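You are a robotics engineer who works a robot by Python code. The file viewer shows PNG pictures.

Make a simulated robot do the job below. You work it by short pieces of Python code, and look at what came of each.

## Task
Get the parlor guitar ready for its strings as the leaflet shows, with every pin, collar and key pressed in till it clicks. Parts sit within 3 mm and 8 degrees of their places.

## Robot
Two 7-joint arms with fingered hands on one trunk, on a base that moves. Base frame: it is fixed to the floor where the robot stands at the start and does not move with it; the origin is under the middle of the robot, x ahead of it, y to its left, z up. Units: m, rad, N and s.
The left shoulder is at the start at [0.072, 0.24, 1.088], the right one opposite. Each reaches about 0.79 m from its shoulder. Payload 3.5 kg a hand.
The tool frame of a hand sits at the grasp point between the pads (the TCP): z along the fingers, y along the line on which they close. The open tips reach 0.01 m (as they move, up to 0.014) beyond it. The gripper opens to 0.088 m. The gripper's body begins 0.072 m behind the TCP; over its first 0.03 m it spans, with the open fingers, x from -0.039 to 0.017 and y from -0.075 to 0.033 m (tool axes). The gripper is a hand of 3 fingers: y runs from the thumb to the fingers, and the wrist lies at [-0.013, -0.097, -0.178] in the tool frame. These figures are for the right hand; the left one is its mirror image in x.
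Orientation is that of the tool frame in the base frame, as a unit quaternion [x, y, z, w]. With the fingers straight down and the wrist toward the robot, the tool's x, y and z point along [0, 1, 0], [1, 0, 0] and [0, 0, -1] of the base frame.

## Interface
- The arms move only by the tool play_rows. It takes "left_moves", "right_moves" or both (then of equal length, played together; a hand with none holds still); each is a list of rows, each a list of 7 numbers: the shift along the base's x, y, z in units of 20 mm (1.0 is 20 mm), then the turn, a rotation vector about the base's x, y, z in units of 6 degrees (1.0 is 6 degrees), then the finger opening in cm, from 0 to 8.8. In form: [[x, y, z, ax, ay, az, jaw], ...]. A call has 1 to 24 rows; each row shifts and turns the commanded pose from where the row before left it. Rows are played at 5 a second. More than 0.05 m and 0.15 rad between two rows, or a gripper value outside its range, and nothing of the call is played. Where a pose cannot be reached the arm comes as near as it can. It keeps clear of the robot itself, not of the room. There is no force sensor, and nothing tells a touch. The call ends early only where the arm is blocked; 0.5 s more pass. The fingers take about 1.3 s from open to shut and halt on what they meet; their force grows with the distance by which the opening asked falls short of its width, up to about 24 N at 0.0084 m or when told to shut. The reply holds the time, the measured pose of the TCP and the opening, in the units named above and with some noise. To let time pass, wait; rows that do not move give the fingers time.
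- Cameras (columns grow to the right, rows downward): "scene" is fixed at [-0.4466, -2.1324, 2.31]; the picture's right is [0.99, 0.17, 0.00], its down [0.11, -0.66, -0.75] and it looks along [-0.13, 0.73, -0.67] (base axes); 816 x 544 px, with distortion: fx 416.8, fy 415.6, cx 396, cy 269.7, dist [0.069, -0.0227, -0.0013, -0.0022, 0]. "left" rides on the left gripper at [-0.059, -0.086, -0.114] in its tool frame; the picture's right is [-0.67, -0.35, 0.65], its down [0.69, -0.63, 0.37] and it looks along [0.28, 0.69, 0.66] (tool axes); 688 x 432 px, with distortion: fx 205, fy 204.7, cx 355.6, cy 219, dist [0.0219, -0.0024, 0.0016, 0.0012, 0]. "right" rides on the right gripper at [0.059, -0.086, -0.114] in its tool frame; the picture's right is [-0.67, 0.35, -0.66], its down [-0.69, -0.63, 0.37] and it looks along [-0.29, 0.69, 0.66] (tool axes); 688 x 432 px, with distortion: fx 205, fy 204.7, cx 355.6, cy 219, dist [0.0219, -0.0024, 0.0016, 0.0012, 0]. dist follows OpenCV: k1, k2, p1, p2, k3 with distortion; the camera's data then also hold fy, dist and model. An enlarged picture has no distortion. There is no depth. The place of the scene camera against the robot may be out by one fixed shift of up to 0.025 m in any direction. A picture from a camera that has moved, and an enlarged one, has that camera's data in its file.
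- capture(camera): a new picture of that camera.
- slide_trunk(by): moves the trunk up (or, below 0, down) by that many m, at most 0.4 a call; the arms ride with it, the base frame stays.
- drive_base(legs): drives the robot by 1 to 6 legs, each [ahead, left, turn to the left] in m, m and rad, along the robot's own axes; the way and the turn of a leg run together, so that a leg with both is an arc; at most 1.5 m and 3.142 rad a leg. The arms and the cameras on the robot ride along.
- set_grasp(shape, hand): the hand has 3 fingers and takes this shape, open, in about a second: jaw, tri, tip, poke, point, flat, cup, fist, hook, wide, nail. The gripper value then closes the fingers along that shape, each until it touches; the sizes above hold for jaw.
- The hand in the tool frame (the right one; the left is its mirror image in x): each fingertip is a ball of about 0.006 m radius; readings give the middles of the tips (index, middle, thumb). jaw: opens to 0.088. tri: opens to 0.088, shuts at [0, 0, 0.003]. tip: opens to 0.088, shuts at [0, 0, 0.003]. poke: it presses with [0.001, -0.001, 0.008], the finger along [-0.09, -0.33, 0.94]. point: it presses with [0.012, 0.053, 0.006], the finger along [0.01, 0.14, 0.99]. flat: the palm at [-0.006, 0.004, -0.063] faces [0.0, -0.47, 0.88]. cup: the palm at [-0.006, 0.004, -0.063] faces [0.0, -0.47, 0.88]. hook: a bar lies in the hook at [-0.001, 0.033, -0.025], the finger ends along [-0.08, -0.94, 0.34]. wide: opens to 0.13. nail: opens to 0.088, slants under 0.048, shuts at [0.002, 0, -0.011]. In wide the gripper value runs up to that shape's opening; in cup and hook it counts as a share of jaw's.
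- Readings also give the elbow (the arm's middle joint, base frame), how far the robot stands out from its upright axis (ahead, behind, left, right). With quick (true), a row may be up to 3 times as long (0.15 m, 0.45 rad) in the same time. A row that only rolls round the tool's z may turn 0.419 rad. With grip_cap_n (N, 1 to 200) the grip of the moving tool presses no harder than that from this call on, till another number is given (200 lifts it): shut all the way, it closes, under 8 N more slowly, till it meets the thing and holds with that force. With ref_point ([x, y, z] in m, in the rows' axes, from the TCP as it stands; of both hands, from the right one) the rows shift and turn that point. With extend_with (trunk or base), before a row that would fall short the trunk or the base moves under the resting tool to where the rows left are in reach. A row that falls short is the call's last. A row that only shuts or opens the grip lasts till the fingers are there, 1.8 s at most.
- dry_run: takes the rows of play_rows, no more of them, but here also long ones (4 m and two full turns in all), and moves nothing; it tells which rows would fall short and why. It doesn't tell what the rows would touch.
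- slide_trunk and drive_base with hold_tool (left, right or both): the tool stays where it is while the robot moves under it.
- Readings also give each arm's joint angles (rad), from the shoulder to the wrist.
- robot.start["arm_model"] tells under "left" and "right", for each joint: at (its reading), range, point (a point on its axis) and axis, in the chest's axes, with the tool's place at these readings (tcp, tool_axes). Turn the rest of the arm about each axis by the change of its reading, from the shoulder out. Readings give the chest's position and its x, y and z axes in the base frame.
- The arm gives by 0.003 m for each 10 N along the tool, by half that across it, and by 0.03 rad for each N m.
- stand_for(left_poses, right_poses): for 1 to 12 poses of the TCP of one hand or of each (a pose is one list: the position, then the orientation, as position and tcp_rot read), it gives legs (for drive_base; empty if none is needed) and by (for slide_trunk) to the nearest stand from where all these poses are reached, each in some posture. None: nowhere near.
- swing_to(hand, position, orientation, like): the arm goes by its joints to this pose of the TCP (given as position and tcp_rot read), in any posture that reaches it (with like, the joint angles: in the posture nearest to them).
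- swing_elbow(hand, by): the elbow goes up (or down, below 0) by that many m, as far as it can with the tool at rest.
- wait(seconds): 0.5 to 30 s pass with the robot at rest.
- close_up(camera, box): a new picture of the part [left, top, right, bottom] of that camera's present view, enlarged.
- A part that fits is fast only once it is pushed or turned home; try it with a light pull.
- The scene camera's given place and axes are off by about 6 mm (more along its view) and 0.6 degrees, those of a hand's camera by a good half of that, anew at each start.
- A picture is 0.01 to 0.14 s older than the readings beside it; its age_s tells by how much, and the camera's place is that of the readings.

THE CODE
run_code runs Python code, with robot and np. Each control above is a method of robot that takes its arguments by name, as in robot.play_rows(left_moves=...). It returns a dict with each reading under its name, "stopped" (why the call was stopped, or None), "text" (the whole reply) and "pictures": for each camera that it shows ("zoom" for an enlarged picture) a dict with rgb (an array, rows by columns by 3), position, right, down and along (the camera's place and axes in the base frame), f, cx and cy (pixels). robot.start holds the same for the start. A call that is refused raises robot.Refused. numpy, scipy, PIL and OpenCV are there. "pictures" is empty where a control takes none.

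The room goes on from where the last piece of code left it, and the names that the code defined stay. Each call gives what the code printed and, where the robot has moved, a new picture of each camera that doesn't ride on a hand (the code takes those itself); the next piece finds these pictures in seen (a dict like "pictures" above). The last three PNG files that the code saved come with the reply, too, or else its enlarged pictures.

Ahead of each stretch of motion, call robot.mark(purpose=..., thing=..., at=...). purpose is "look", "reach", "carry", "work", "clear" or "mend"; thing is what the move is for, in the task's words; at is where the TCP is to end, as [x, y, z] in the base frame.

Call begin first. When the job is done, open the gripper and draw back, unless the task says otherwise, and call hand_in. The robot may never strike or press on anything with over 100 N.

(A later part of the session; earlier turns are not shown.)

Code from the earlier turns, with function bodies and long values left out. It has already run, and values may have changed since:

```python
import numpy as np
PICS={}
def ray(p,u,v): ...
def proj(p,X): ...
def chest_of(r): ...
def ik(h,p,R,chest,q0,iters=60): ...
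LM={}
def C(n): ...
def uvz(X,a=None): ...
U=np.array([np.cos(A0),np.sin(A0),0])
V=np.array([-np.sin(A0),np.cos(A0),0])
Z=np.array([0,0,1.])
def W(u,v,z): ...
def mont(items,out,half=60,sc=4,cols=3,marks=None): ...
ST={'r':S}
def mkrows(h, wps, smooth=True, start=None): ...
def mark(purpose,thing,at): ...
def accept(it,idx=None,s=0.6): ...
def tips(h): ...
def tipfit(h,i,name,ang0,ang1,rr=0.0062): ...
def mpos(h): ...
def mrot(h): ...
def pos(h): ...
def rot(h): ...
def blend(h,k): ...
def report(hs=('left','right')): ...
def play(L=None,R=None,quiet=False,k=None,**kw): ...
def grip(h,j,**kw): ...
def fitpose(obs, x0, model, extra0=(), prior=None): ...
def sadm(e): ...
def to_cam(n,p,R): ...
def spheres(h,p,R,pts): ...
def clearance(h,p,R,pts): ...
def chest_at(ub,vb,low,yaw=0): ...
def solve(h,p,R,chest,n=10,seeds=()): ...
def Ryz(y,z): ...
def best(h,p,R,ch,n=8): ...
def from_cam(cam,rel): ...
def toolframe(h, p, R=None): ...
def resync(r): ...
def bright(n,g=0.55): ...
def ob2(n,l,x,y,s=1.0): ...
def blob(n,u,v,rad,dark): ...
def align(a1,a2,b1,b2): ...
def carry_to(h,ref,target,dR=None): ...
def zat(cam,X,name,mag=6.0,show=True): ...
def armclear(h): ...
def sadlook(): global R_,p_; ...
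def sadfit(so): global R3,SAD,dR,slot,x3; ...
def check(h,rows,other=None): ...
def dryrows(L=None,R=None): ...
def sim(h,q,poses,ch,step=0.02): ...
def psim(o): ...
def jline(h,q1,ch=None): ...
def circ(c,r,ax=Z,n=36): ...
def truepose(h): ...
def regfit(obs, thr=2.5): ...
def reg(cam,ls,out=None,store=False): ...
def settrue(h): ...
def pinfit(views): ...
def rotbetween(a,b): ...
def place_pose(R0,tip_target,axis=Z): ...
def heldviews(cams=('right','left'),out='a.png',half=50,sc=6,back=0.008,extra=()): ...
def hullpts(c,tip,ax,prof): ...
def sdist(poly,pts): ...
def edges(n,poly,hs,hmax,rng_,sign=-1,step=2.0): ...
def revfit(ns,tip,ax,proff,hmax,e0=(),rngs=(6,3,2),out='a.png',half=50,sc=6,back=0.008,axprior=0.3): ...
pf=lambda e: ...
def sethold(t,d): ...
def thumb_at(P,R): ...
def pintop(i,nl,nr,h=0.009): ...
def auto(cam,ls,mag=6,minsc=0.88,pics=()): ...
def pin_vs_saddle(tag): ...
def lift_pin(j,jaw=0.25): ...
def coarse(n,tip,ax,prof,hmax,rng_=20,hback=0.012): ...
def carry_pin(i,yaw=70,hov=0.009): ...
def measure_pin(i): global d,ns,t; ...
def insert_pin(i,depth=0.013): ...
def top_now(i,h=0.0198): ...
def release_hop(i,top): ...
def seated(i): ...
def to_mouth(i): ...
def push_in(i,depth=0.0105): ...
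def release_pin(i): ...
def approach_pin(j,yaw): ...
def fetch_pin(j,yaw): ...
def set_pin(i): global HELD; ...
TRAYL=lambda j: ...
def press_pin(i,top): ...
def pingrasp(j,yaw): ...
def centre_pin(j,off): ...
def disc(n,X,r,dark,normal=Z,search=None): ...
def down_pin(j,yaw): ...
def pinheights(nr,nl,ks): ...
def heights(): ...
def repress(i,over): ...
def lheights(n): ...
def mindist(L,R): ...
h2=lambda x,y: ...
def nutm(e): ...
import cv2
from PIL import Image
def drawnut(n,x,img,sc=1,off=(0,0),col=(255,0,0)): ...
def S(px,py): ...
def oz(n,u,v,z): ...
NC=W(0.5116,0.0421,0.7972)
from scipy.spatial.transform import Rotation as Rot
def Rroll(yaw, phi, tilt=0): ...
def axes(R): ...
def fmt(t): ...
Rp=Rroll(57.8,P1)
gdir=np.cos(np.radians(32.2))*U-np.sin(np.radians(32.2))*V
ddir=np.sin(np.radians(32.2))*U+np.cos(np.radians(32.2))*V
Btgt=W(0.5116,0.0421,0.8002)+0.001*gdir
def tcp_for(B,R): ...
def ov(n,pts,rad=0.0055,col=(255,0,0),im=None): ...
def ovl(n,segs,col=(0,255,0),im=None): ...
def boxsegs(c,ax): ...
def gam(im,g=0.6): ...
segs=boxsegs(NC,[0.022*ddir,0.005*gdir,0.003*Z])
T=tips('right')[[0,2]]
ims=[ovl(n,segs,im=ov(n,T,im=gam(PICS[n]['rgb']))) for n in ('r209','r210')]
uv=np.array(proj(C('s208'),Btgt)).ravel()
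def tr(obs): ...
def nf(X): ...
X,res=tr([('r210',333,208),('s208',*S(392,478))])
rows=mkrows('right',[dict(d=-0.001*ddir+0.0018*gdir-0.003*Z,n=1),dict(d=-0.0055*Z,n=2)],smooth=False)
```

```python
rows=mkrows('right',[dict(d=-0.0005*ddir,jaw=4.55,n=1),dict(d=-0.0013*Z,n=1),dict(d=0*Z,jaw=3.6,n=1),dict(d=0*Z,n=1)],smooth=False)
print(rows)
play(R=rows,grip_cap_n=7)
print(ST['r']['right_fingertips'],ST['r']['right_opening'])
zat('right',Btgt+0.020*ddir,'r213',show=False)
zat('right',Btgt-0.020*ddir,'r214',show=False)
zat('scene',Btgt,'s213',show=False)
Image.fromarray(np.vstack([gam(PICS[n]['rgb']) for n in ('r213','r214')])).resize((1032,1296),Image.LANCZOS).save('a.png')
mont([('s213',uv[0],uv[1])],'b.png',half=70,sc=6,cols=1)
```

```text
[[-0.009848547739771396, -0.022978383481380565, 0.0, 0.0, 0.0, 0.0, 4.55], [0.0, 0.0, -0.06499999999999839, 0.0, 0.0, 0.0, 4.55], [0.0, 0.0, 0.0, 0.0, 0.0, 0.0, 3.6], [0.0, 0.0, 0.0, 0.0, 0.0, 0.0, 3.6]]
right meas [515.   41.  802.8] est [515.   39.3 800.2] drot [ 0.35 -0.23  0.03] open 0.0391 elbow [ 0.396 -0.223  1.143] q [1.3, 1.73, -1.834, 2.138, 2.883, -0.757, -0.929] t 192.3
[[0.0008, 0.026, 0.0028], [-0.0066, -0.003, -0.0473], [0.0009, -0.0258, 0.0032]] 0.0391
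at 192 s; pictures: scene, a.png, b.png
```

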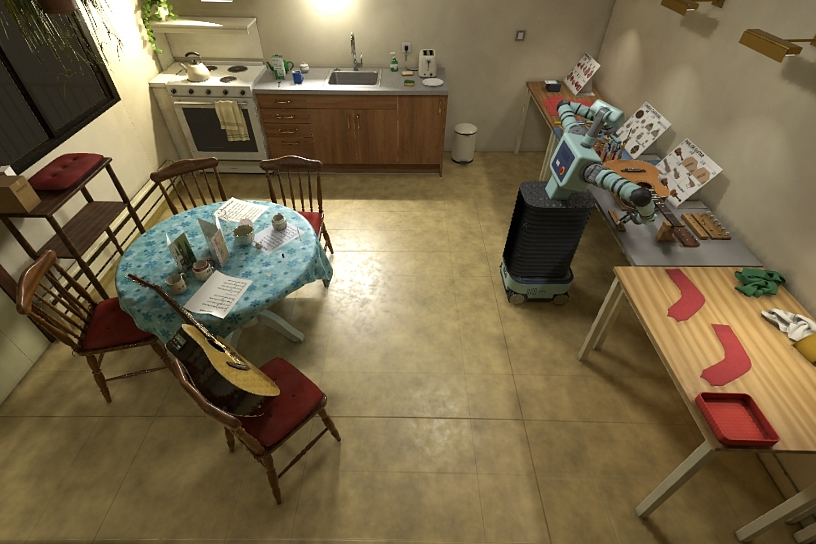

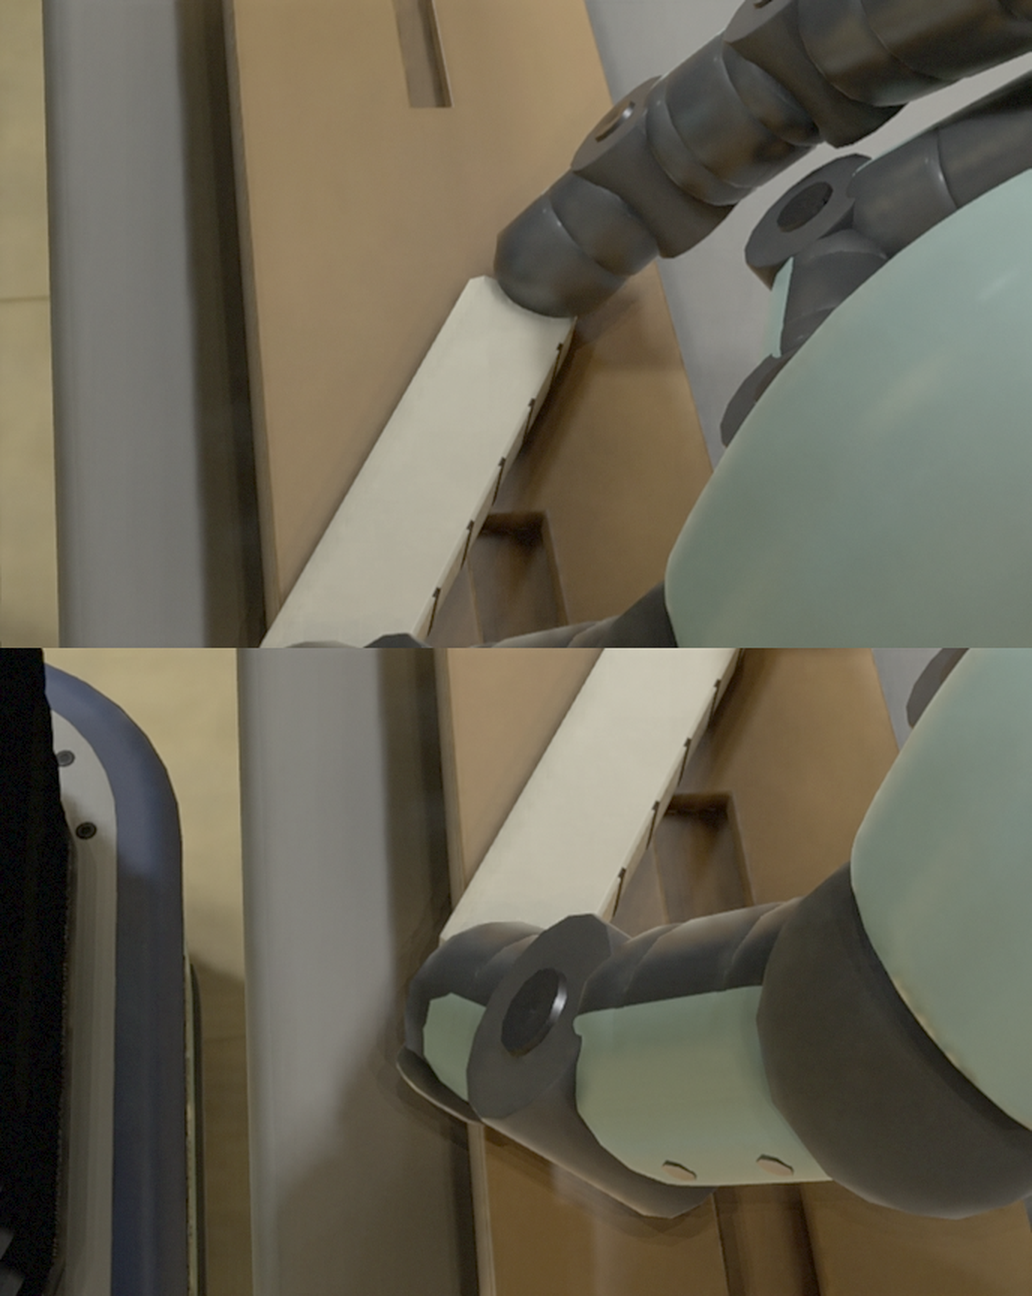

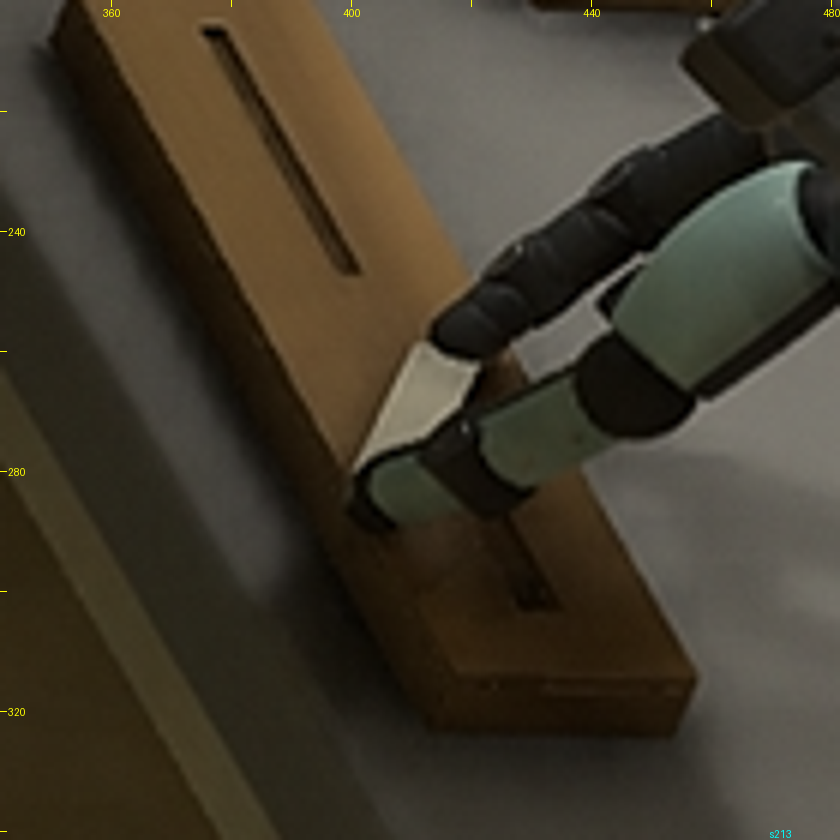

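```python
rows=mkrows('right',[dict(d=0.003*Z,n=1),dict(d=0.005*Z,n=1)],smooth=False)
play(R=rows)
print(ST['r']['right_fingertips'],ST['r']['right_opening'])
zat('right',Btgt+0.020*ddir+0.006*Z,'r215',show=False)
zat('right',Btgt-0.020*ddir+0.006*Z,'r216',show=False)
zat('scene',Btgt,'s215',show=False)
Image.fromarray(np.vstack([gam(PICS[n]['rgb']) for n in ('r215','r216')])).resize((1032,1296),Image.LANCZOS).save('a.png')
mont([('s215',uv[0],uv[1])],'b.png',half=70,sc=6,cols=1)
```

```text
right meas [515.1  39.4 808.4] est [515.   39.7 808.9] drot [-0.06 -0.09  0.15] open 0.0313 elbow [ 0.391 -0.224  1.146] q [1.314, 1.745, -1.829, 2.152, 2.869, -0.77, -0.895] t 193.2
[[0.0003, 0.021, 0.0028], [-0.0071, -0.0016, -0.0479], [-0.0003, -0.0213, 0.0012]] 0.0313
at 193 s; pictures: scene, a.png, b.png
```

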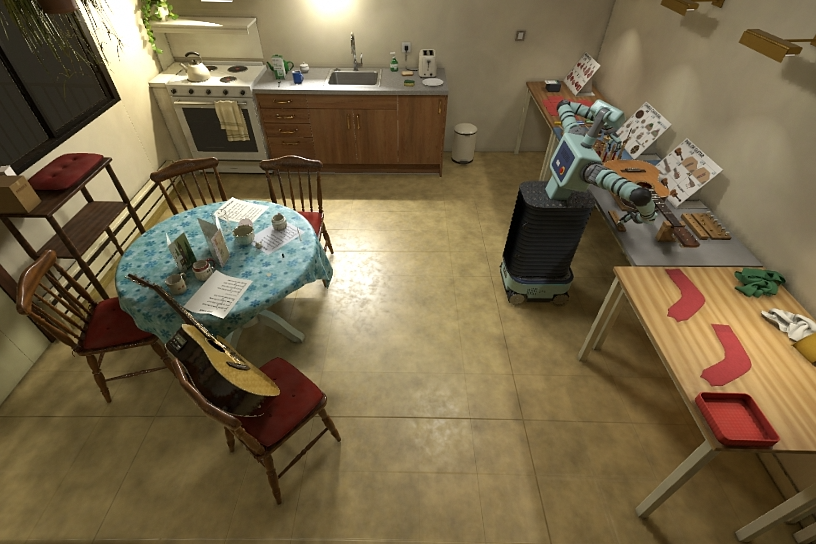

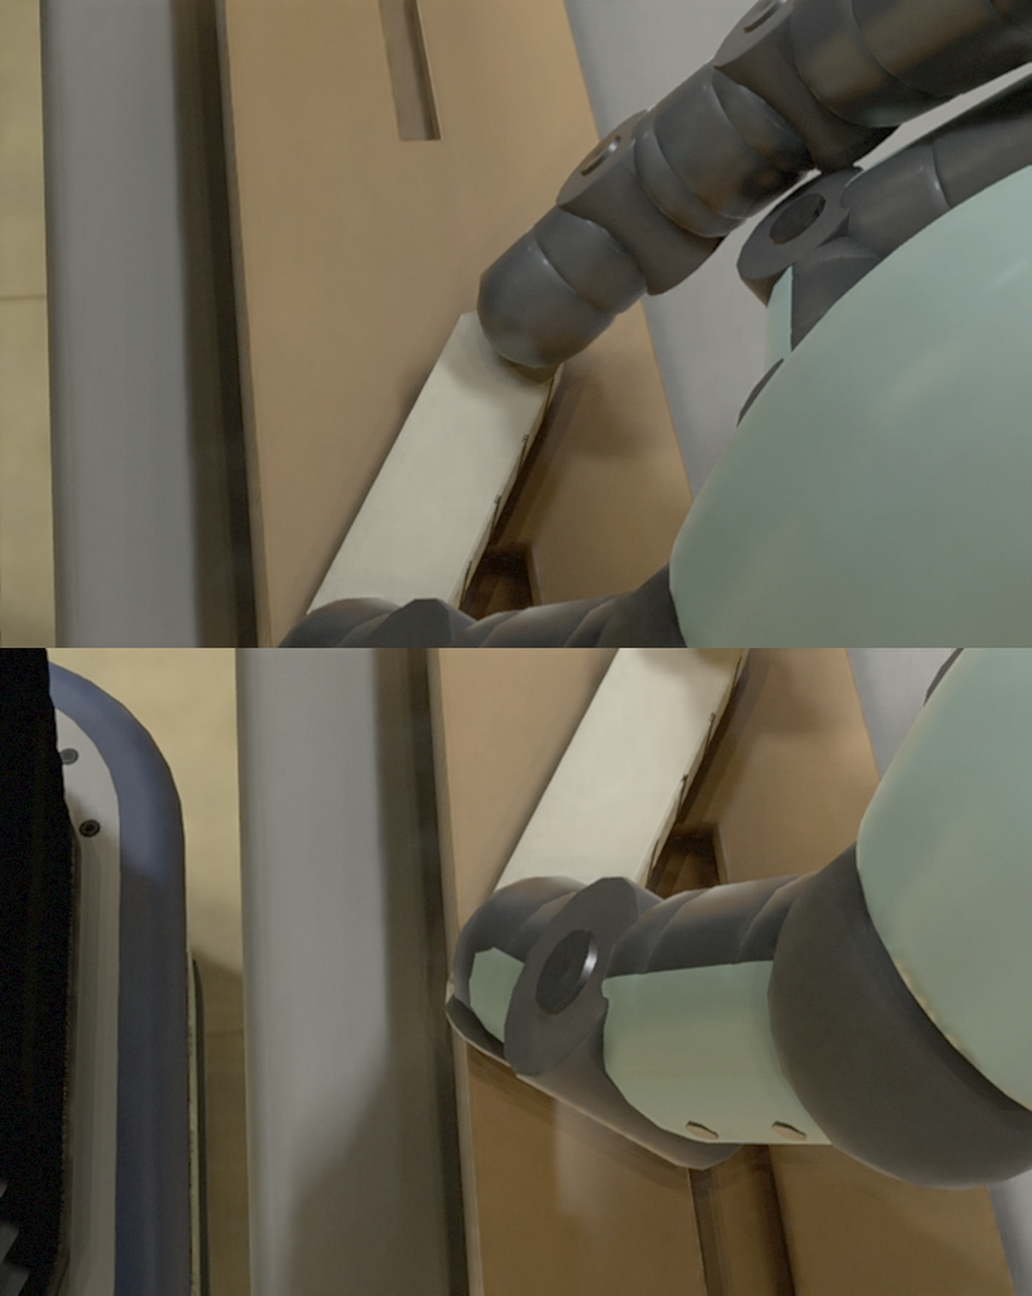

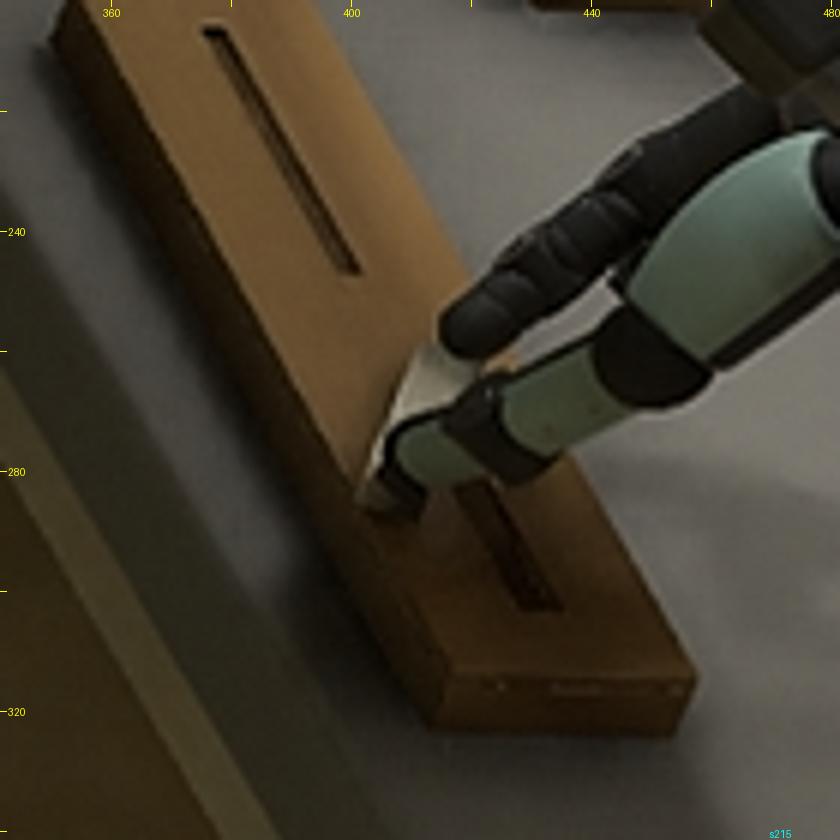

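```python
x0,y0=int(round(uv[0]))-70,int(round(uv[1]))-70
for lab,n,(u,v),z in [('far bot top','r215',(313,207),0.8002),('bot edge','r215',(206,407),0.8002),('groove top g5','r215',(351,291),0.8002),('g4','r215',(333,331),0.8002),('g3','r215',(314,376),0.8002),('slot corner','r215',(352,364),0.7942),('tray-u','r215',(160,216),0.7942),('tray+u','r215',(450,290),0.7942)]:
    print(lab,np.round(uvz(oz(n,u,v,z))*1000,1))
for lab,(px,py) in [('far bot',(420,343)),('near bot',(366,482))]:
    print(lab,np.round(uvz(oz('s215',*S(px,py),0.8002))*1000,1))
# middle finger knuckle
c=C('r213'); o,d=ray(c,810/1.5,205/1.5); Rm=mrot('right'); pm=mpos('right')
for xx in (-0.002,-0.005):
    ot=Rp.inv().apply(o-W(0.515,0.041,0.8028)); dt=Rp.inv().apply(d); print('knuckle',np.round(1000*(ot+dt*(xx-ot[0])/dt[0]),1))
q0=np.array(ST['r']['right_joint angles']); ch=chest_of(ST['r'])
for vv,ro in ((0.042,36),(0.02,36),(0.005,36),(0.02,45),(0.005,45),(0.03,50)):
    print(vv,ro)
    rows=mkrows('right',[dict(p=W(0.514,0.041,0.802),R=Rroll(60,36)),dict(p=W(0.5165,vv,0.802),R=Rroll(3,ro))],smooth=False)
    print(len(rows),dryrows(None,rows[:24]))
    psim(sim('right',q0,[(W(0.5165,vv,0.802),Rroll(3,ro))],ch))
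```

```text
far bot top [520.8  65.2 800.2]
bot edge [501.9  35.4 800.2]
groove top g5 [523.4  50.5 800.2]
g4 [519.7  44.5 800.2]
g3 [516.   38.1 800.2]
slot corner [522.9  42.9 794.2]
tray-u [499.8  70.1 794.2]
tray+u [539.5  53.3 794.2]
far bot [520.1  64.5 800.2]
near bot [496.5  24.8 800.2]
knuckle [ -2.   22.  -28.6]
knuckle [ -5.   27.2 -24.6]
0.042 36
every row is in reach
9 True
  err  46.9 clr   41 thumb/table    margin 0.00 minq6 0.02 q [-0.68  1.69  0.01  2.46  2.82  0.22 -0.96] elbow [ 0.28 -0.24  1.12]
0.02 36
every row is in reach
9 True
  err 123.4 clr   32 thumb/table    margin 0.00 minq6 0.02 q [ 2.04  2.21 -2.57  2.46  2.62  0.06 -0.85] elbow [ 0.26 -0.23  1.15]
0.005 36
every row is in reach
9 True
  err  93.7 clr   34 thumb/table    margin 0.00 minq6 0.02 q [ 2.02  2.24 -2.57  2.41  2.86 -0.02 -1.05] elbow [ 0.25 -0.23  1.15]
0.02 45
every row is in reach
9 True
  err  35.7 clr   39 thumb/table    margin 0.00 minq6 0.13 q [-0.75  1.52  0.1   2.31  2.85 -0.13 -0.82] elbow [ 0.24 -0.24  1.1 ]
0.005 45
every row is in reach
9 True
  err  45.9 clr   36 thumb/table    margin 0.00 minq6 0.20 q [-0.8   1.5   0.16  2.27  2.85 -0.2  -0.79] elbow [ 0.23 -0.24  1.1 ]
0.03 50
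every row is in reach
9 True
  err  31.3 clr   36 thumb/table    margin 0.00 minq6 0.21 q [-0.67  1.46  0.03  2.29  2.86 -0.21 -0.77] elbow [ 0.23 -0.24  1.08]
at 193 s; pictures: scene
```

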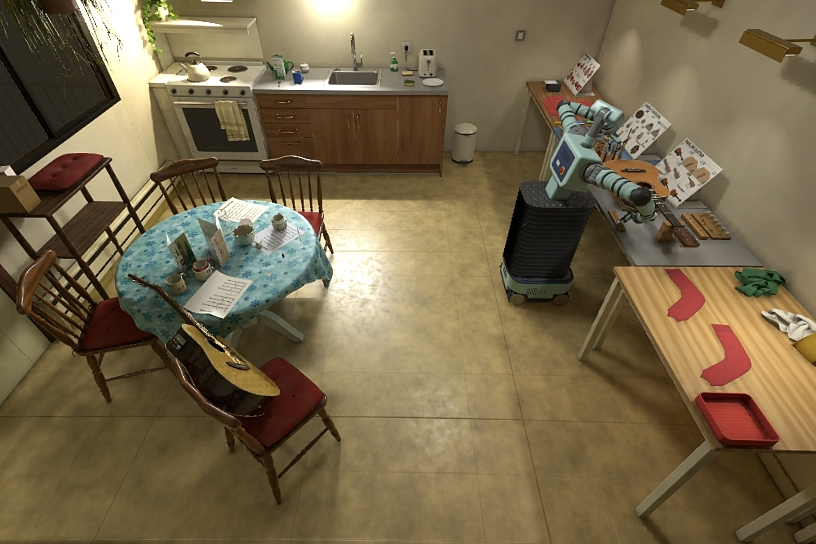

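```python
def dvec(a): return np.cos(np.radians(a))*U+np.sin(np.radians(a))*V
NC1=W(0.5115,0.0433,0.7972); NC2=W(0.528,-0.0055,0.7972)
off=W(0.5155,0.0402,0.8025)-NC1
off2=Rot.from_rotvec([0,0,np.radians(52-58.5)]).apply(off)
wp=[dict(d=0*Z,jaw=5.0,n=1),dict(p=NC1+off,R=Rroll(58.5,36),n=2)]
rowsA=mkrows('right',wp,smooth=False)
psim(sim('right',q0,[(NC2+off2,Rroll(52,36))],ch))
mark('mend','nut',NC2+off2)
play(R=rowsA)
print(ST['r']['right_fingertips'],ST['r']['right_opening'])
zat('right',Btgt+0.020*ddir,'r217',show=False)
zat('right',Btgt-0.020*ddir,'r218',show=False)
zat('scene',Btgt,'s217',show=False)
Image.fromarray(np.vstack([gam(PICS[n]['rgb']) for n in ('r217','r218')])).resize((1032,1296),Image.LANCZOS).save('a.png')
mont([('s217',uv[0],uv[1])],'b.png',half=70,sc=6,cols=1)
```

```text
err  26.7 clr   39 thumb/table    margin 0.00 minq6 0.81 q [ 0.87  1.78 -1.38  2.    2.86 -0.9  -0.89] elbow [ 0.37 -0.23  1.14]
right meas [515.7  41.1 801.7] est [515.5  40.2 802.5] drot [ 0.28  0.27 -0.1 ] open 0.0477 elbow [ 0.401 -0.226  1.144] q [1.306, 1.721, -1.829, 2.131, 2.875, -0.775, -0.901] t 194.7
[[0.0012, 0.03, 0.0029], [-0.0076, -0.0029, -0.0392], [-0.0001, -0.0322, 0.0025]] 0.0477
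at 195 s; pictures: scene, a.png, b.png
```

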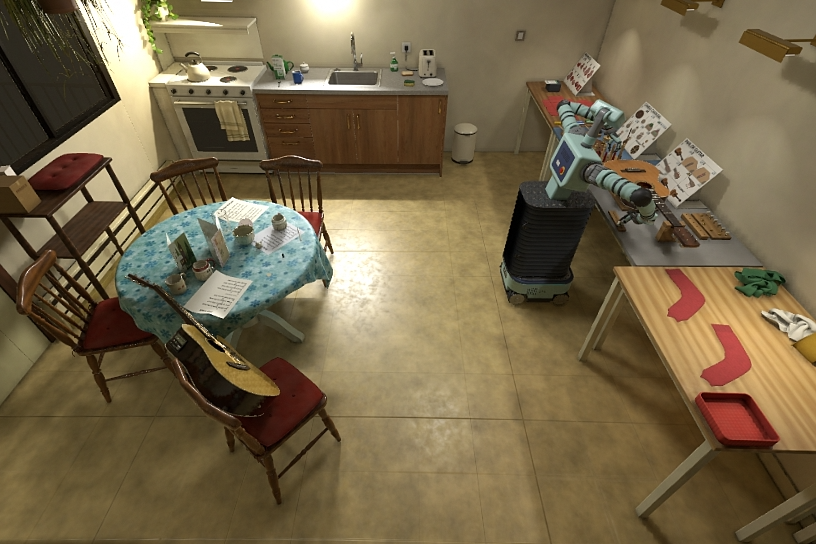

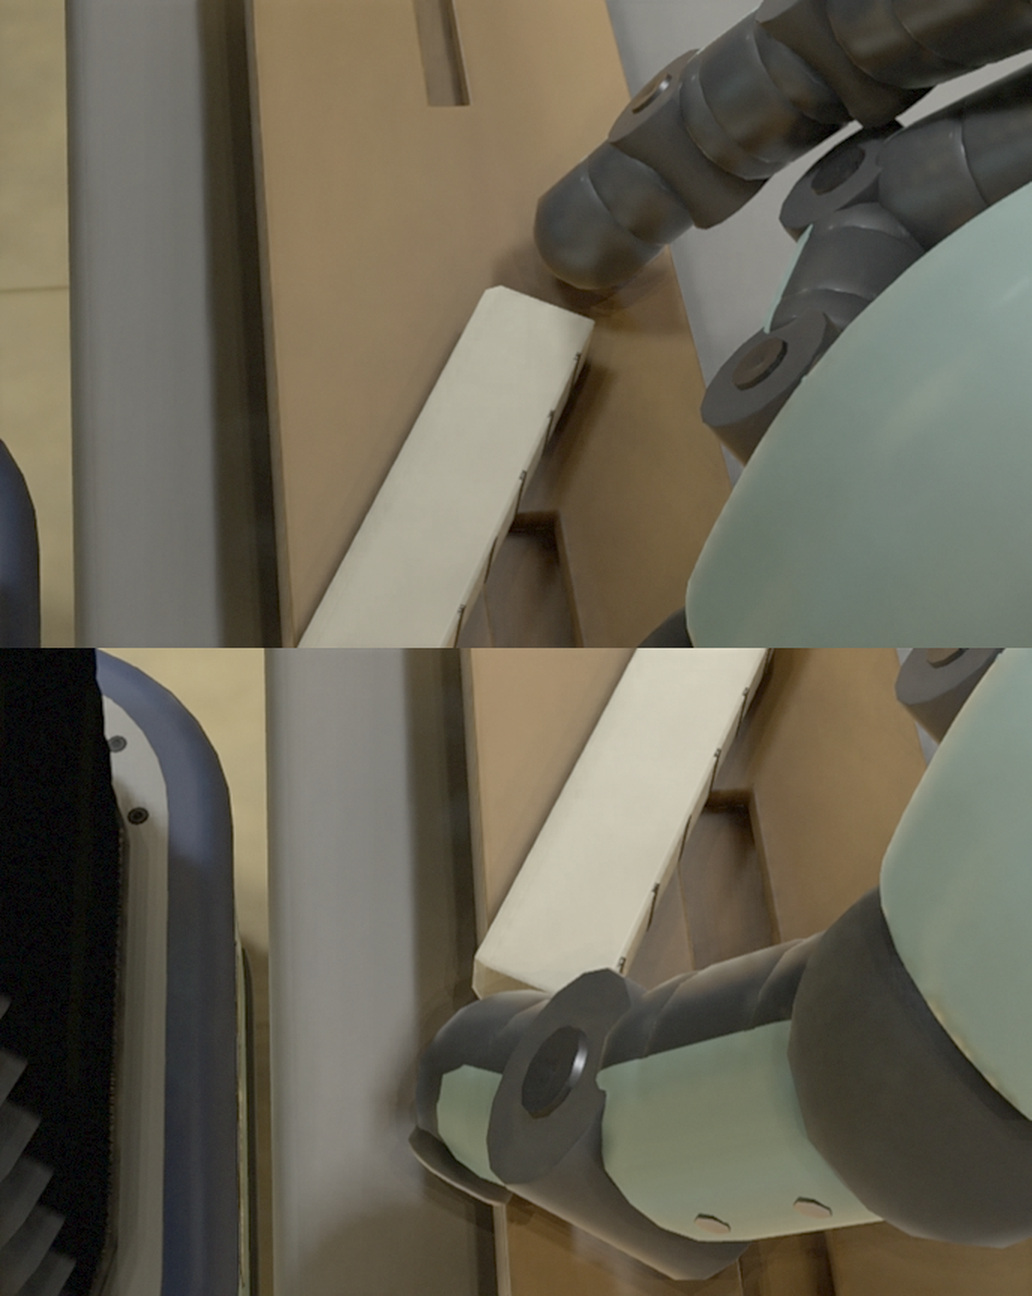

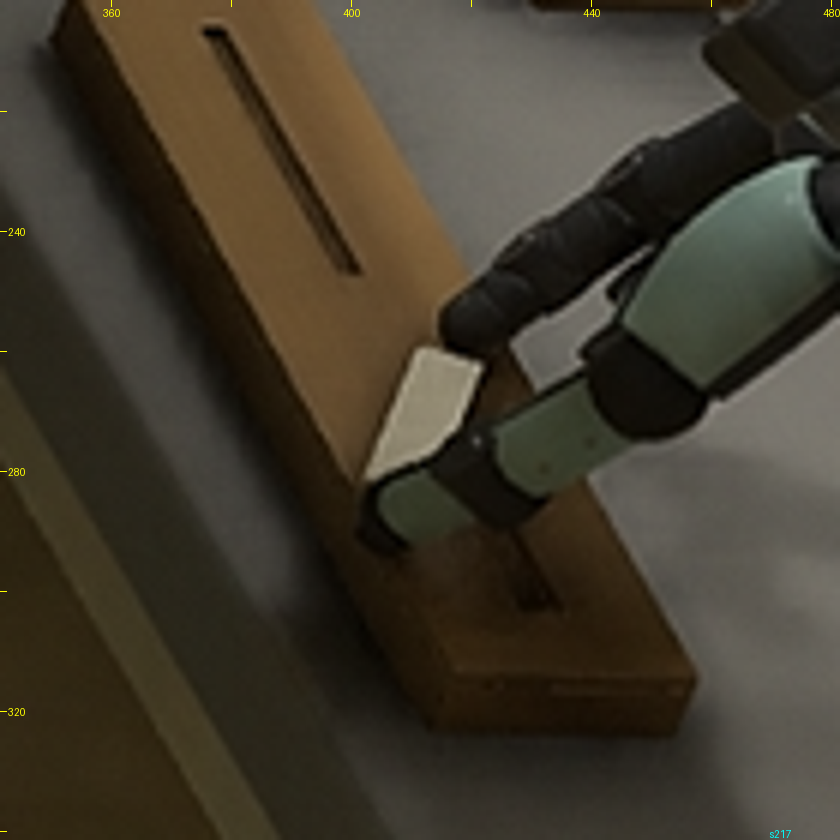

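```python
for yw in (52,58.5):
    o2=Rot.from_rotvec([0,0,np.radians(yw-58.5)]).apply(off)
    for s_ in ([0.8,1.75,-1.2,2.0,2.8,-0.95,-0.7],[0.5,1.65,-0.9,2.0,2.7,-1.1,-0.6]):
        print(yw,ik('right',NC2+o2,Rroll(yw,36).as_matrix(),ch,np.array(s_)))
rowsB=mkrows('right',[dict(d=0*Z,jaw=4.0,n=1),dict(p=NC2+off2+0.0003*Z,R=Rroll(52,36),n=8)],smooth=False)
print(robot.dry_run(right_moves=rowsB)['text'][:600])
```

```text
52 (array([ 0.4754,  1.7542, -0.9284,  1.9958,  2.8623, -0.9364, -0.7889]), np.float64(0.00792697553076535))
52 (array([ 0.3685,  1.737 , -0.8024,  1.991 ,  2.8623, -0.9525, -0.7521]), np.float64(0.00041101356459841647))
58.5 (array([ 0.6499,  1.7217, -1.0761,  1.9625,  2.8623, -1.0403, -0.7743]), np.float64(0.0035715197573400357))
58.5 (array([ 0.463 ,  1.6922, -0.8515,  1.955 ,  2.8283, -1.0755, -0.7073]), np.float64(9.380366653402589e-06))
every row is in reach
right fingertips at the last pose, as now bent (base frame): [[0.54, 0.102, 0.8], [0.552, 0.058, 0.83], [0.511, 0.047, 0.801]]
at 195 s; pictures: scene
```

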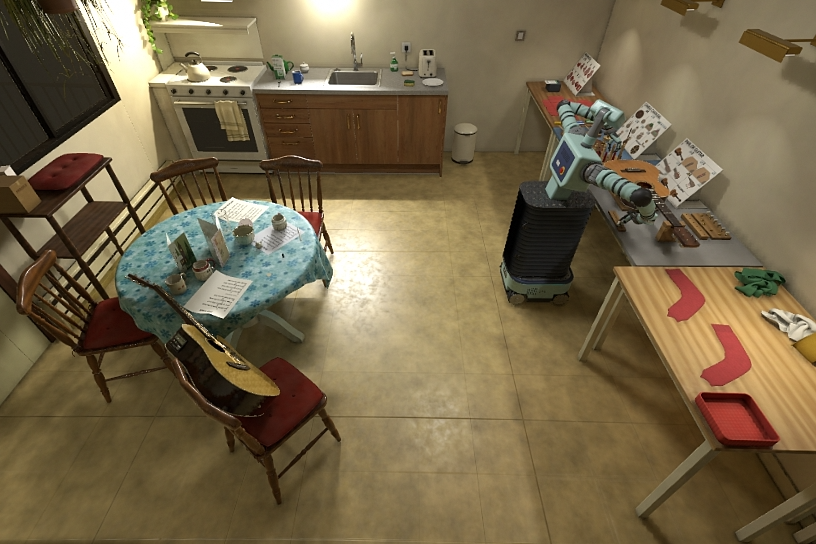

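```python
q0=np.array(ST['r']['right_joint angles']); ch=chest_of(ST['r'])
for ro in (26,28,30,32):
  for yw in (52,58.5,65):
    o2=Rot.from_rotvec([0,0,np.radians(yw-58.5)]).apply(off)
    q,e=ik('right',NC2+o2,Rroll(yw,ro).as_matrix(),ch,q0,200)
    print(ro,yw,np.round(q,2),round(e*1000,1))
```

```text
26 52 [ 1.29  1.86 -1.83  2.13  2.82 -0.67 -1.  ] 0.1
26 58.5 [ 1.31  1.82 -1.82  2.1   2.81 -0.77 -0.99] 0.1
26 65 [ 1.33  1.78 -1.81  2.06  2.8  -0.87 -0.99] 0.1
28 52 [ 1.26  1.84 -1.8   2.11  2.86 -0.71 -1.  ] 0.5
28 58.5 [ 1.31  1.8  -1.82  2.07  2.85 -0.81 -0.99] 0.1
28 65 [ 1.33  1.76 -1.81  2.04  2.84 -0.91 -0.98] 0.1
30 52 [ 1.02  1.83 -1.53  2.08  2.86 -0.77 -0.95] 5.1
30 58.5 [ 1.15  1.79 -1.65  2.05  2.86 -0.86 -0.95] 1.4
30 65 [ 1.27  1.75 -1.75  2.01  2.86 -0.95 -0.95] 0.2
32 52 [ 0.77  1.81 -1.26  2.06  2.86 -0.82 -0.9 ] 7.0
32 58.5 [ 0.95  1.77 -1.42  2.02  2.86 -0.92 -0.89] 2.7
32 65 [ 1.09  1.73 -1.55  1.99  2.86 -1.01 -0.89] 1.0
at 195 s; pictures: none, as the robot has not moved
```

```python
NC2=W(0.5292,-0.005,0.7972)
off2=Rot.from_rotvec([0,0,np.radians(54-58.5)]).apply(off)
rowsB=mkrows('right',[dict(d=0.0004*Z,R=Rroll(58.5,29),n=2),dict(d=0*Z,jaw=4.0,n=1),dict(p=NC2+off2+0.0006*Z,R=Rroll(54,29),n=7)],smooth=False)
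play(R=rowsB,grip_cap_n=3)
print(ST['r']['right_fingertips'],ST['r']['right_opening'])
def nutviews(c,d,tag):
    zat('right',c+0.020*d,'ra'+tag,show=False)
    zat('right',c-0.020*d,'rb'+tag,show=False)
    zat('scene',c,'s'+tag,show=False)
    Image.fromarray(np.vstack([gam(PICS[n]['rgb']) for n in ('ra'+tag,'rb'+tag)])).resize((1032,1296),Image.LANCZOS).save('a.png')
    uv=np.array(proj(C('s'+tag),c)).ravel()
    mont([('s'+tag,uv[0],uv[1])],'b.png',half=70,sc=6,cols=1)
    return int(round(uv[0]))-70,int(round(uv[1]))-70
x0,y0=nutviews(NC2,dvec(54),'219')
```

```text
right meas [533.1  -8.4 803.8] est [532.9  -8.4 803.1] drot [ 0.01 -0.08  0.35] open 0.0406 elbow [ 0.369 -0.227  1.156] q [1.176, 1.84, -1.686, 2.094, 2.871, -0.78, -0.97] t 197.5
[[0.0011, 0.0261, 0.0033], [-0.0069, -0.0023, -0.0426], [0.0011, -0.0268, 0.0025]] 0.0406
at 197 s; pictures: scene, a.png, b.png
```

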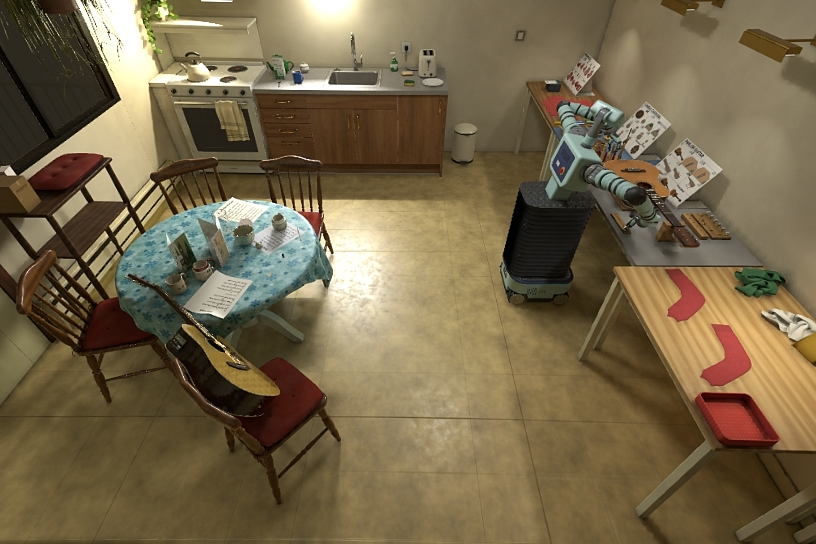

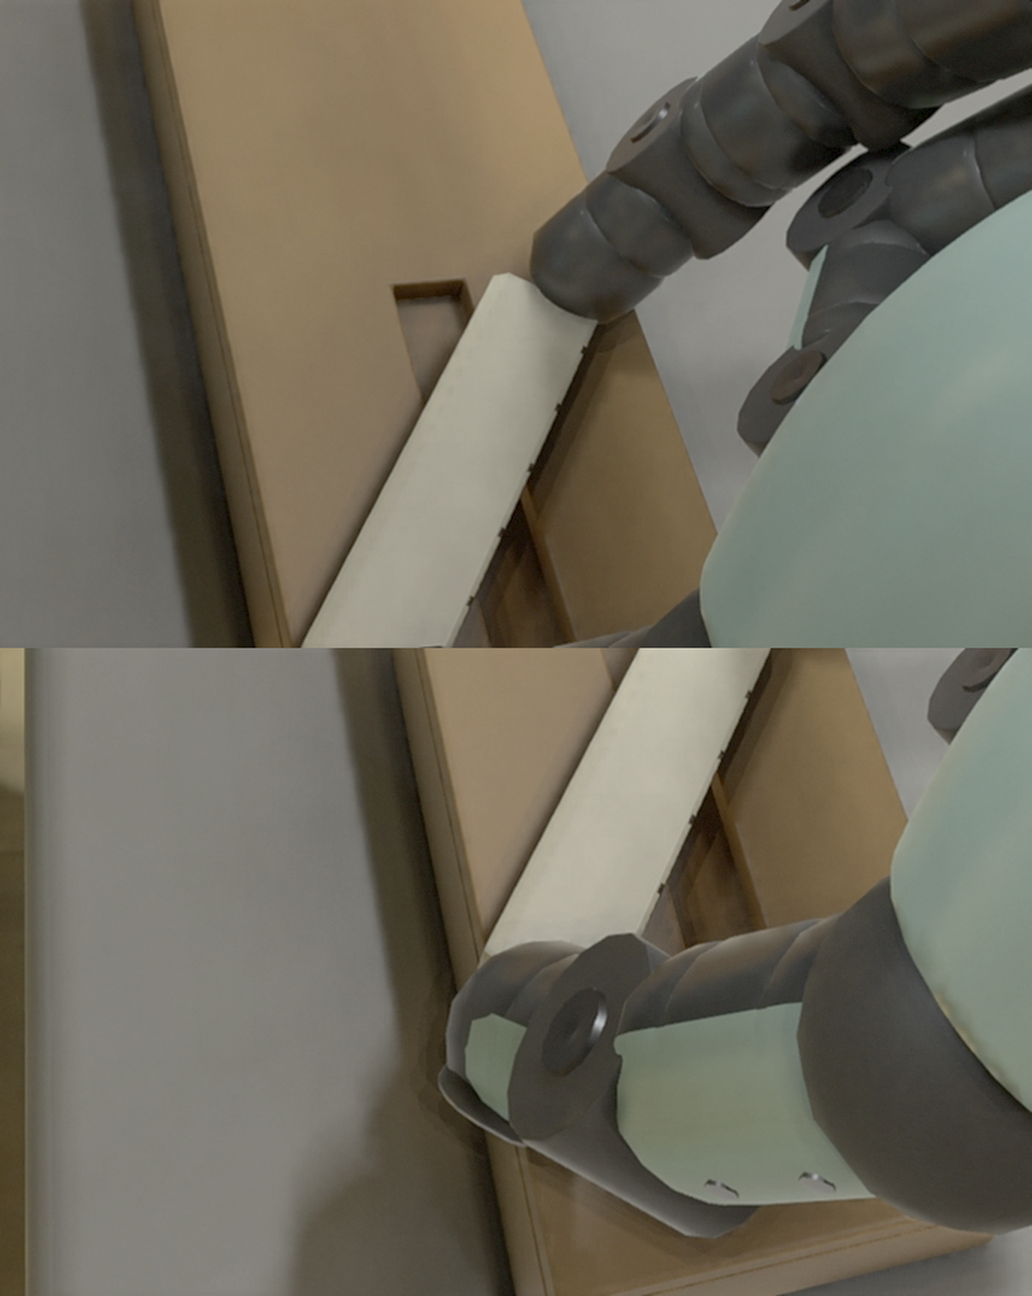

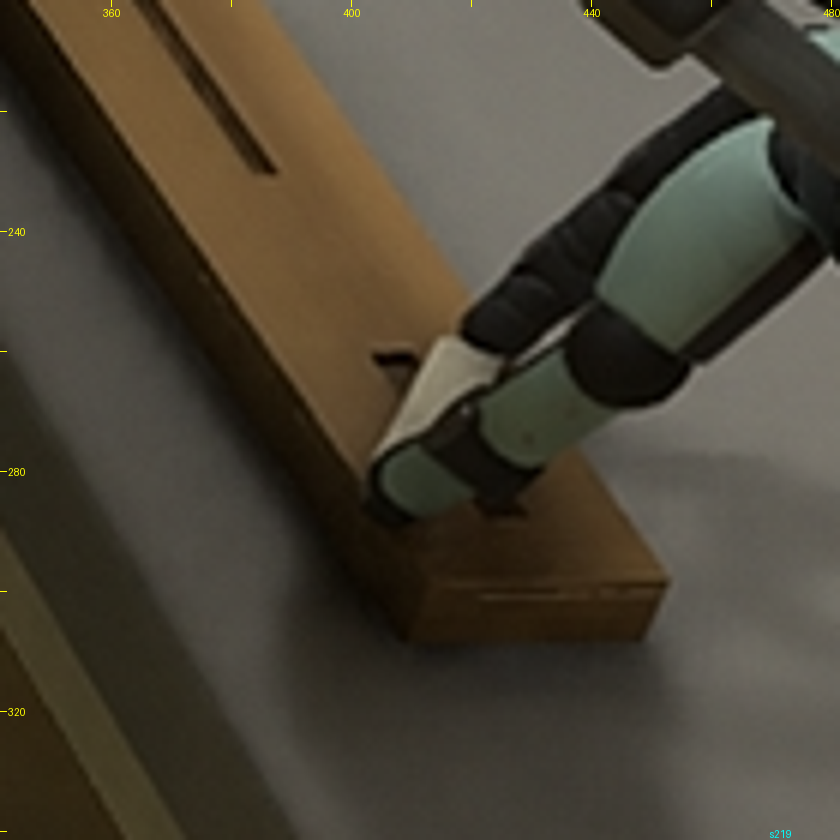

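```python
for lab,(px,py),z in [('tray c1',(432,580),0.7942),('tray c2',(672,580),0.7942),('tray e -u',(30,0),0.7942),('tray e +u',(270,0),0.7942),('slot far -u',(372,354),0.7942),('nut far bot',(443,336),0.8002),('nut far g',(503,358),0.8002),('nut bot edge',(378,452),0.8002)]:
    print(lab, np.round(uvz(oz('s219',*S(px,py),z))*1000,1))
for lab,n,(u,v),z in [('far bot top','ra219',(497/1.5,272/1.5),0.8002),('far g top','ra219',(598/1.5,321/1.5),0.8002),('bot edge','ra219',(305/1.5,645/1.5),0.8002),('slot c -u','ra219',(392/1.5,284/1.5),0.7942),('slot c +u','ra219',(465/1.5,279/1.5),0.7942),('tray+u','ra219',(636/1.5,310/1.5),0.7942),('tray+u','ra219',(714/1.5,525/1.5),0.7942),('tray+u','ra219',(525/1.5,5/1.5),0.7942),('tray-u','ra219',(160/1.5,5/1.5),0.7942),('tray-u','ra219',(290/1.5,640/1.5),0.7942)]:
    print(lab,np.round(uvz(oz(n,u,v,z))*1000,1))
print({k:np.round(uvz(LM[k])*1000,1) for k in ('st1','st2','st3','st4')})
```

```text
tray c1 [517.3 -43.3 794.2]
tray c2 [556.3 -43.  794.2]
tray e -u [511.1 120.5 794.2]
tray e +u [552.  120.8 794.2]
slot far -u [531.   18.8 794.2]
nut far bot [539.4  15.7 800.2]
nut far g [546.9   9.6 800.2]
nut bot edge [516.6 -16.5 800.2]
far bot top [539.3  15.2 800.2]
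far g top [547.7   9.1 800.2]
bot edge [515.8 -18.8 800.2]
slot c -u [531.2  18.7 794.2]
slot c +u [538.4  18.8 794.2]
tray+u [554.8  14.1 794.2]
tray+u [555.6  -9.5 794.2]
tray+u [553.4  55.2 794.2]
tray-u [513.6  55.  794.2]
tray-u [516.1 -15.6 794.2]
{'st1': array([536.4, 168.5, 793.7]), 'st2': array([497.1, 168.7, 793.8]), 'st3': array([535.9, -31.1, 794.1]), 'st4': array([496.3, -31.1, 793.8])}
at 197 s; pictures: none, as the robot has not moved
```

```python
d55=dvec(55); g55=dvec(-35)
p0=pos('right').copy()
NC3=W(0.5309,-0.0058,0.7972); NC4=W(0.5483,-0.0283,0.7972)
push=NC4-NC3
wp=[dict(d=0*Z,jaw=4.9,n=1),dict(d=0.008*Z,n=1),dict(d=-0.0145*g55,jaw=2.2,n=2),dict(d=-0.0073*Z,n=1),dict(d=0.002*g55,n=1),dict(d=push,n=6),dict(d=0.008*Z-0.002*g55,n=1)]
rows=mkrows('right',wp,smooth=False)
print(dryrows(None,rows))
mark('mend','nut',p0+push)
play(R=rows)
x0,y0=nutviews(NC4,d55,'220')
```

```text
every row is in reach
True
right meas [539.5 -24.  811. ] est [538.5 -22.6 812. ] drot [-0.09  0.01 -0.2 ] open 0.0223 elbow [ 0.353 -0.231  1.15 ] q [0.504, 1.834, -0.946, 2.037, 2.868, -0.878, -0.876] t 201.2
at 201 s; pictures: scene, a.png, b.png
```

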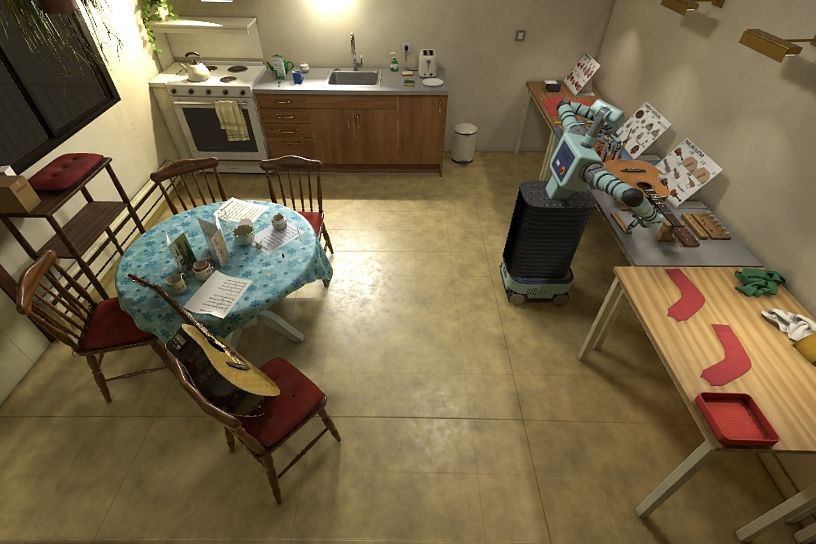

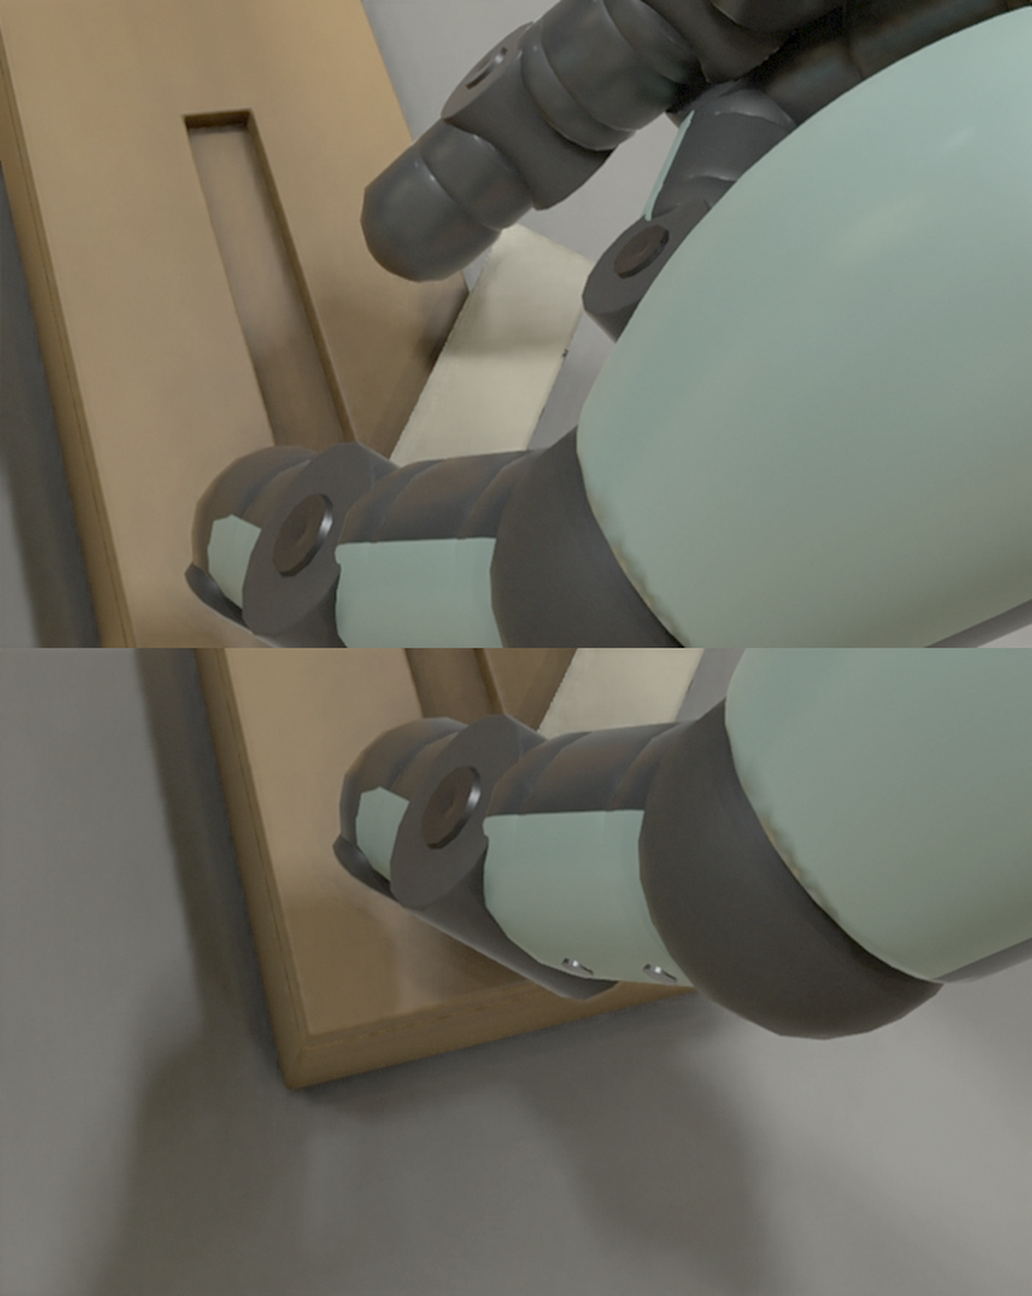

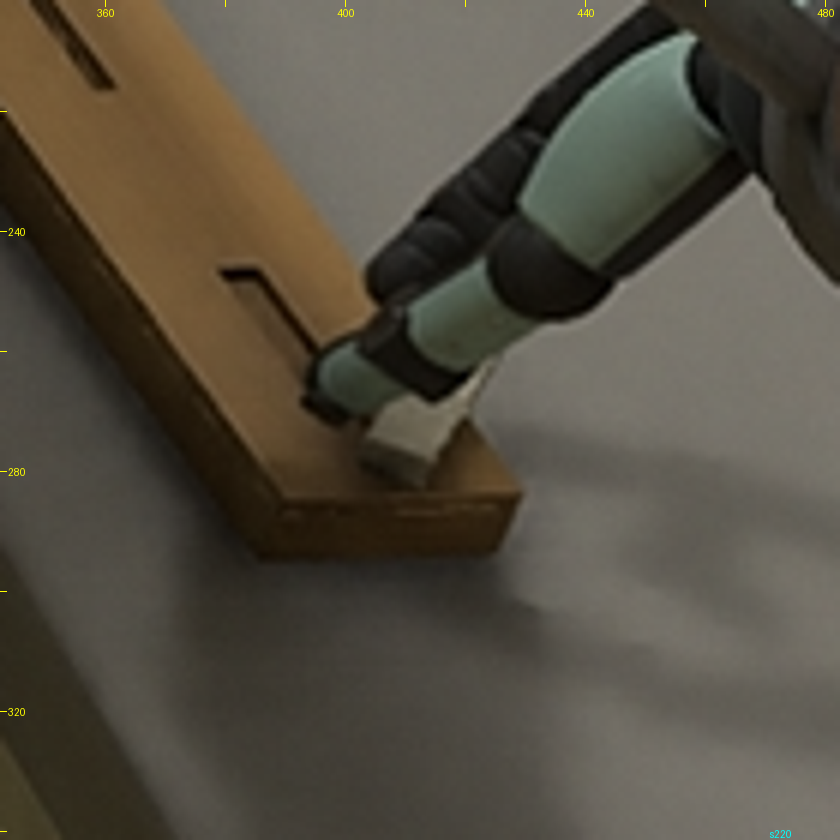

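```python
for lab,(px,py),z in [('tray c1',(284,495),0.7942),('tray c2',(524,492),0.7942),('slot far -u',(218,269),0.7942),('nut near bot top',(366,438),0.8002),('nut near g top',(430,459),0.8002),('nut near g low',(424,488),0.7942),('nut g edge',(497,360),0.8002)]:
    print(lab, np.round(uvz(oz('s220',*S(px,py),z))*1000,1))
for lab,n,(u,v),z in [('far bot top','ra220',(513/1.5,222/1.5),0.8002),('far end','ra220',(590/1.5,260/1.5),0.8002),('bot edge','ra220',(393/1.5,455/1.5),0.8002),('bot edge','ra220',(468/1.5,295/1.5),0.8002),('g edge','ra220',(528/1.5,448/1.5),0.8002),('groove','ra220',(565/1.5,353/1.5),0.8002),('slot c -u','ra220',(182/1.5,115/1.5),0.7942),('slot c +u','ra220',(249/1.5,109/1.5),0.7942),('tray+u','ra220',(468/1.5,288/1.5),0.7942),('tray+u','ra220',(362/1.5,5/1.5),0.7942),('tray c','rb220',(302/1.5,(1045-648)/1.5),0.7942),('tray end','rb220',(560/1.5,(998-648)/1.5),0.7942)]:
    print(lab,np.round(uvz(oz(n,u,v,z))*1000,1))
```

```text
tray c1 [521.4 -43.6 794.2]
tray c2 [560.7 -42.6 794.2]
slot far -u [534.1  18.4 794.2]
nut near bot top [535.4 -36.1 800.2]
nut near g top [543.6 -41.7 800.2]
nut near g low [544.9 -41.6 794.2]
nut g edge [565.  -14.7 800.2]
far bot top [561.4  -2.1 800.2]
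far end [568.1  -7.1 800.2]
bot edge [543.1 -25.  800.2]
bot edge [554.5  -9.8 800.2]
g edge [555.7 -25.9 800.2]
groove [562.3 -16.9 800.2]
slot c -u [532.7  17.3 794.2]
slot c +u [539.8  17.7 794.2]
tray+u [557.5  -5.5 794.2]
tray+u [555.3  31.2 794.2]
tray c [519.6 -46.3 794.2]
tray end [541.  -46.2 794.2]
at 201 s; pictures: none, as the robot has not moved
```

```python
d52=dvec(52); g52=dvec(-38)
P1=33; Rp=Rroll(52,P1)
wp=[dict(p=W(0.5532,-0.0255,0.8105),R=Rp,jaw=5.45,n=4),dict(p=W(0.5532,-0.0255,0.8035),n=2)]
rows=mkrows('right',wp,smooth=False)
print(dryrows(None,rows))
mark('reach','nut',W(0.5532,-0.0255,0.7996))
play(R=rows)
print(ST['r']['right_fingertips'],ST['r']['right_opening'])
x0,y0=nutviews(W(0.552,-0.0235,0.799),d52*1.2,'221')
```

```text
every row is in reach
True
right meas [554.1 -25.2 804.4] est [553.2 -25.5 803.5] drot [-0.13  0.19  0.18] open 0.0539 elbow [ 0.353 -0.239  1.12 ] q [0.386, 1.724, -0.778, 1.923, 2.85, -0.997, -0.742] t 202.8
[[0.0004, 0.033, 0.0042], [-0.0064, -0.0029, -0.0383], [0.0004, -0.0337, 0.0033]] 0.0539
at 203 s; pictures: scene, a.png, b.png
```

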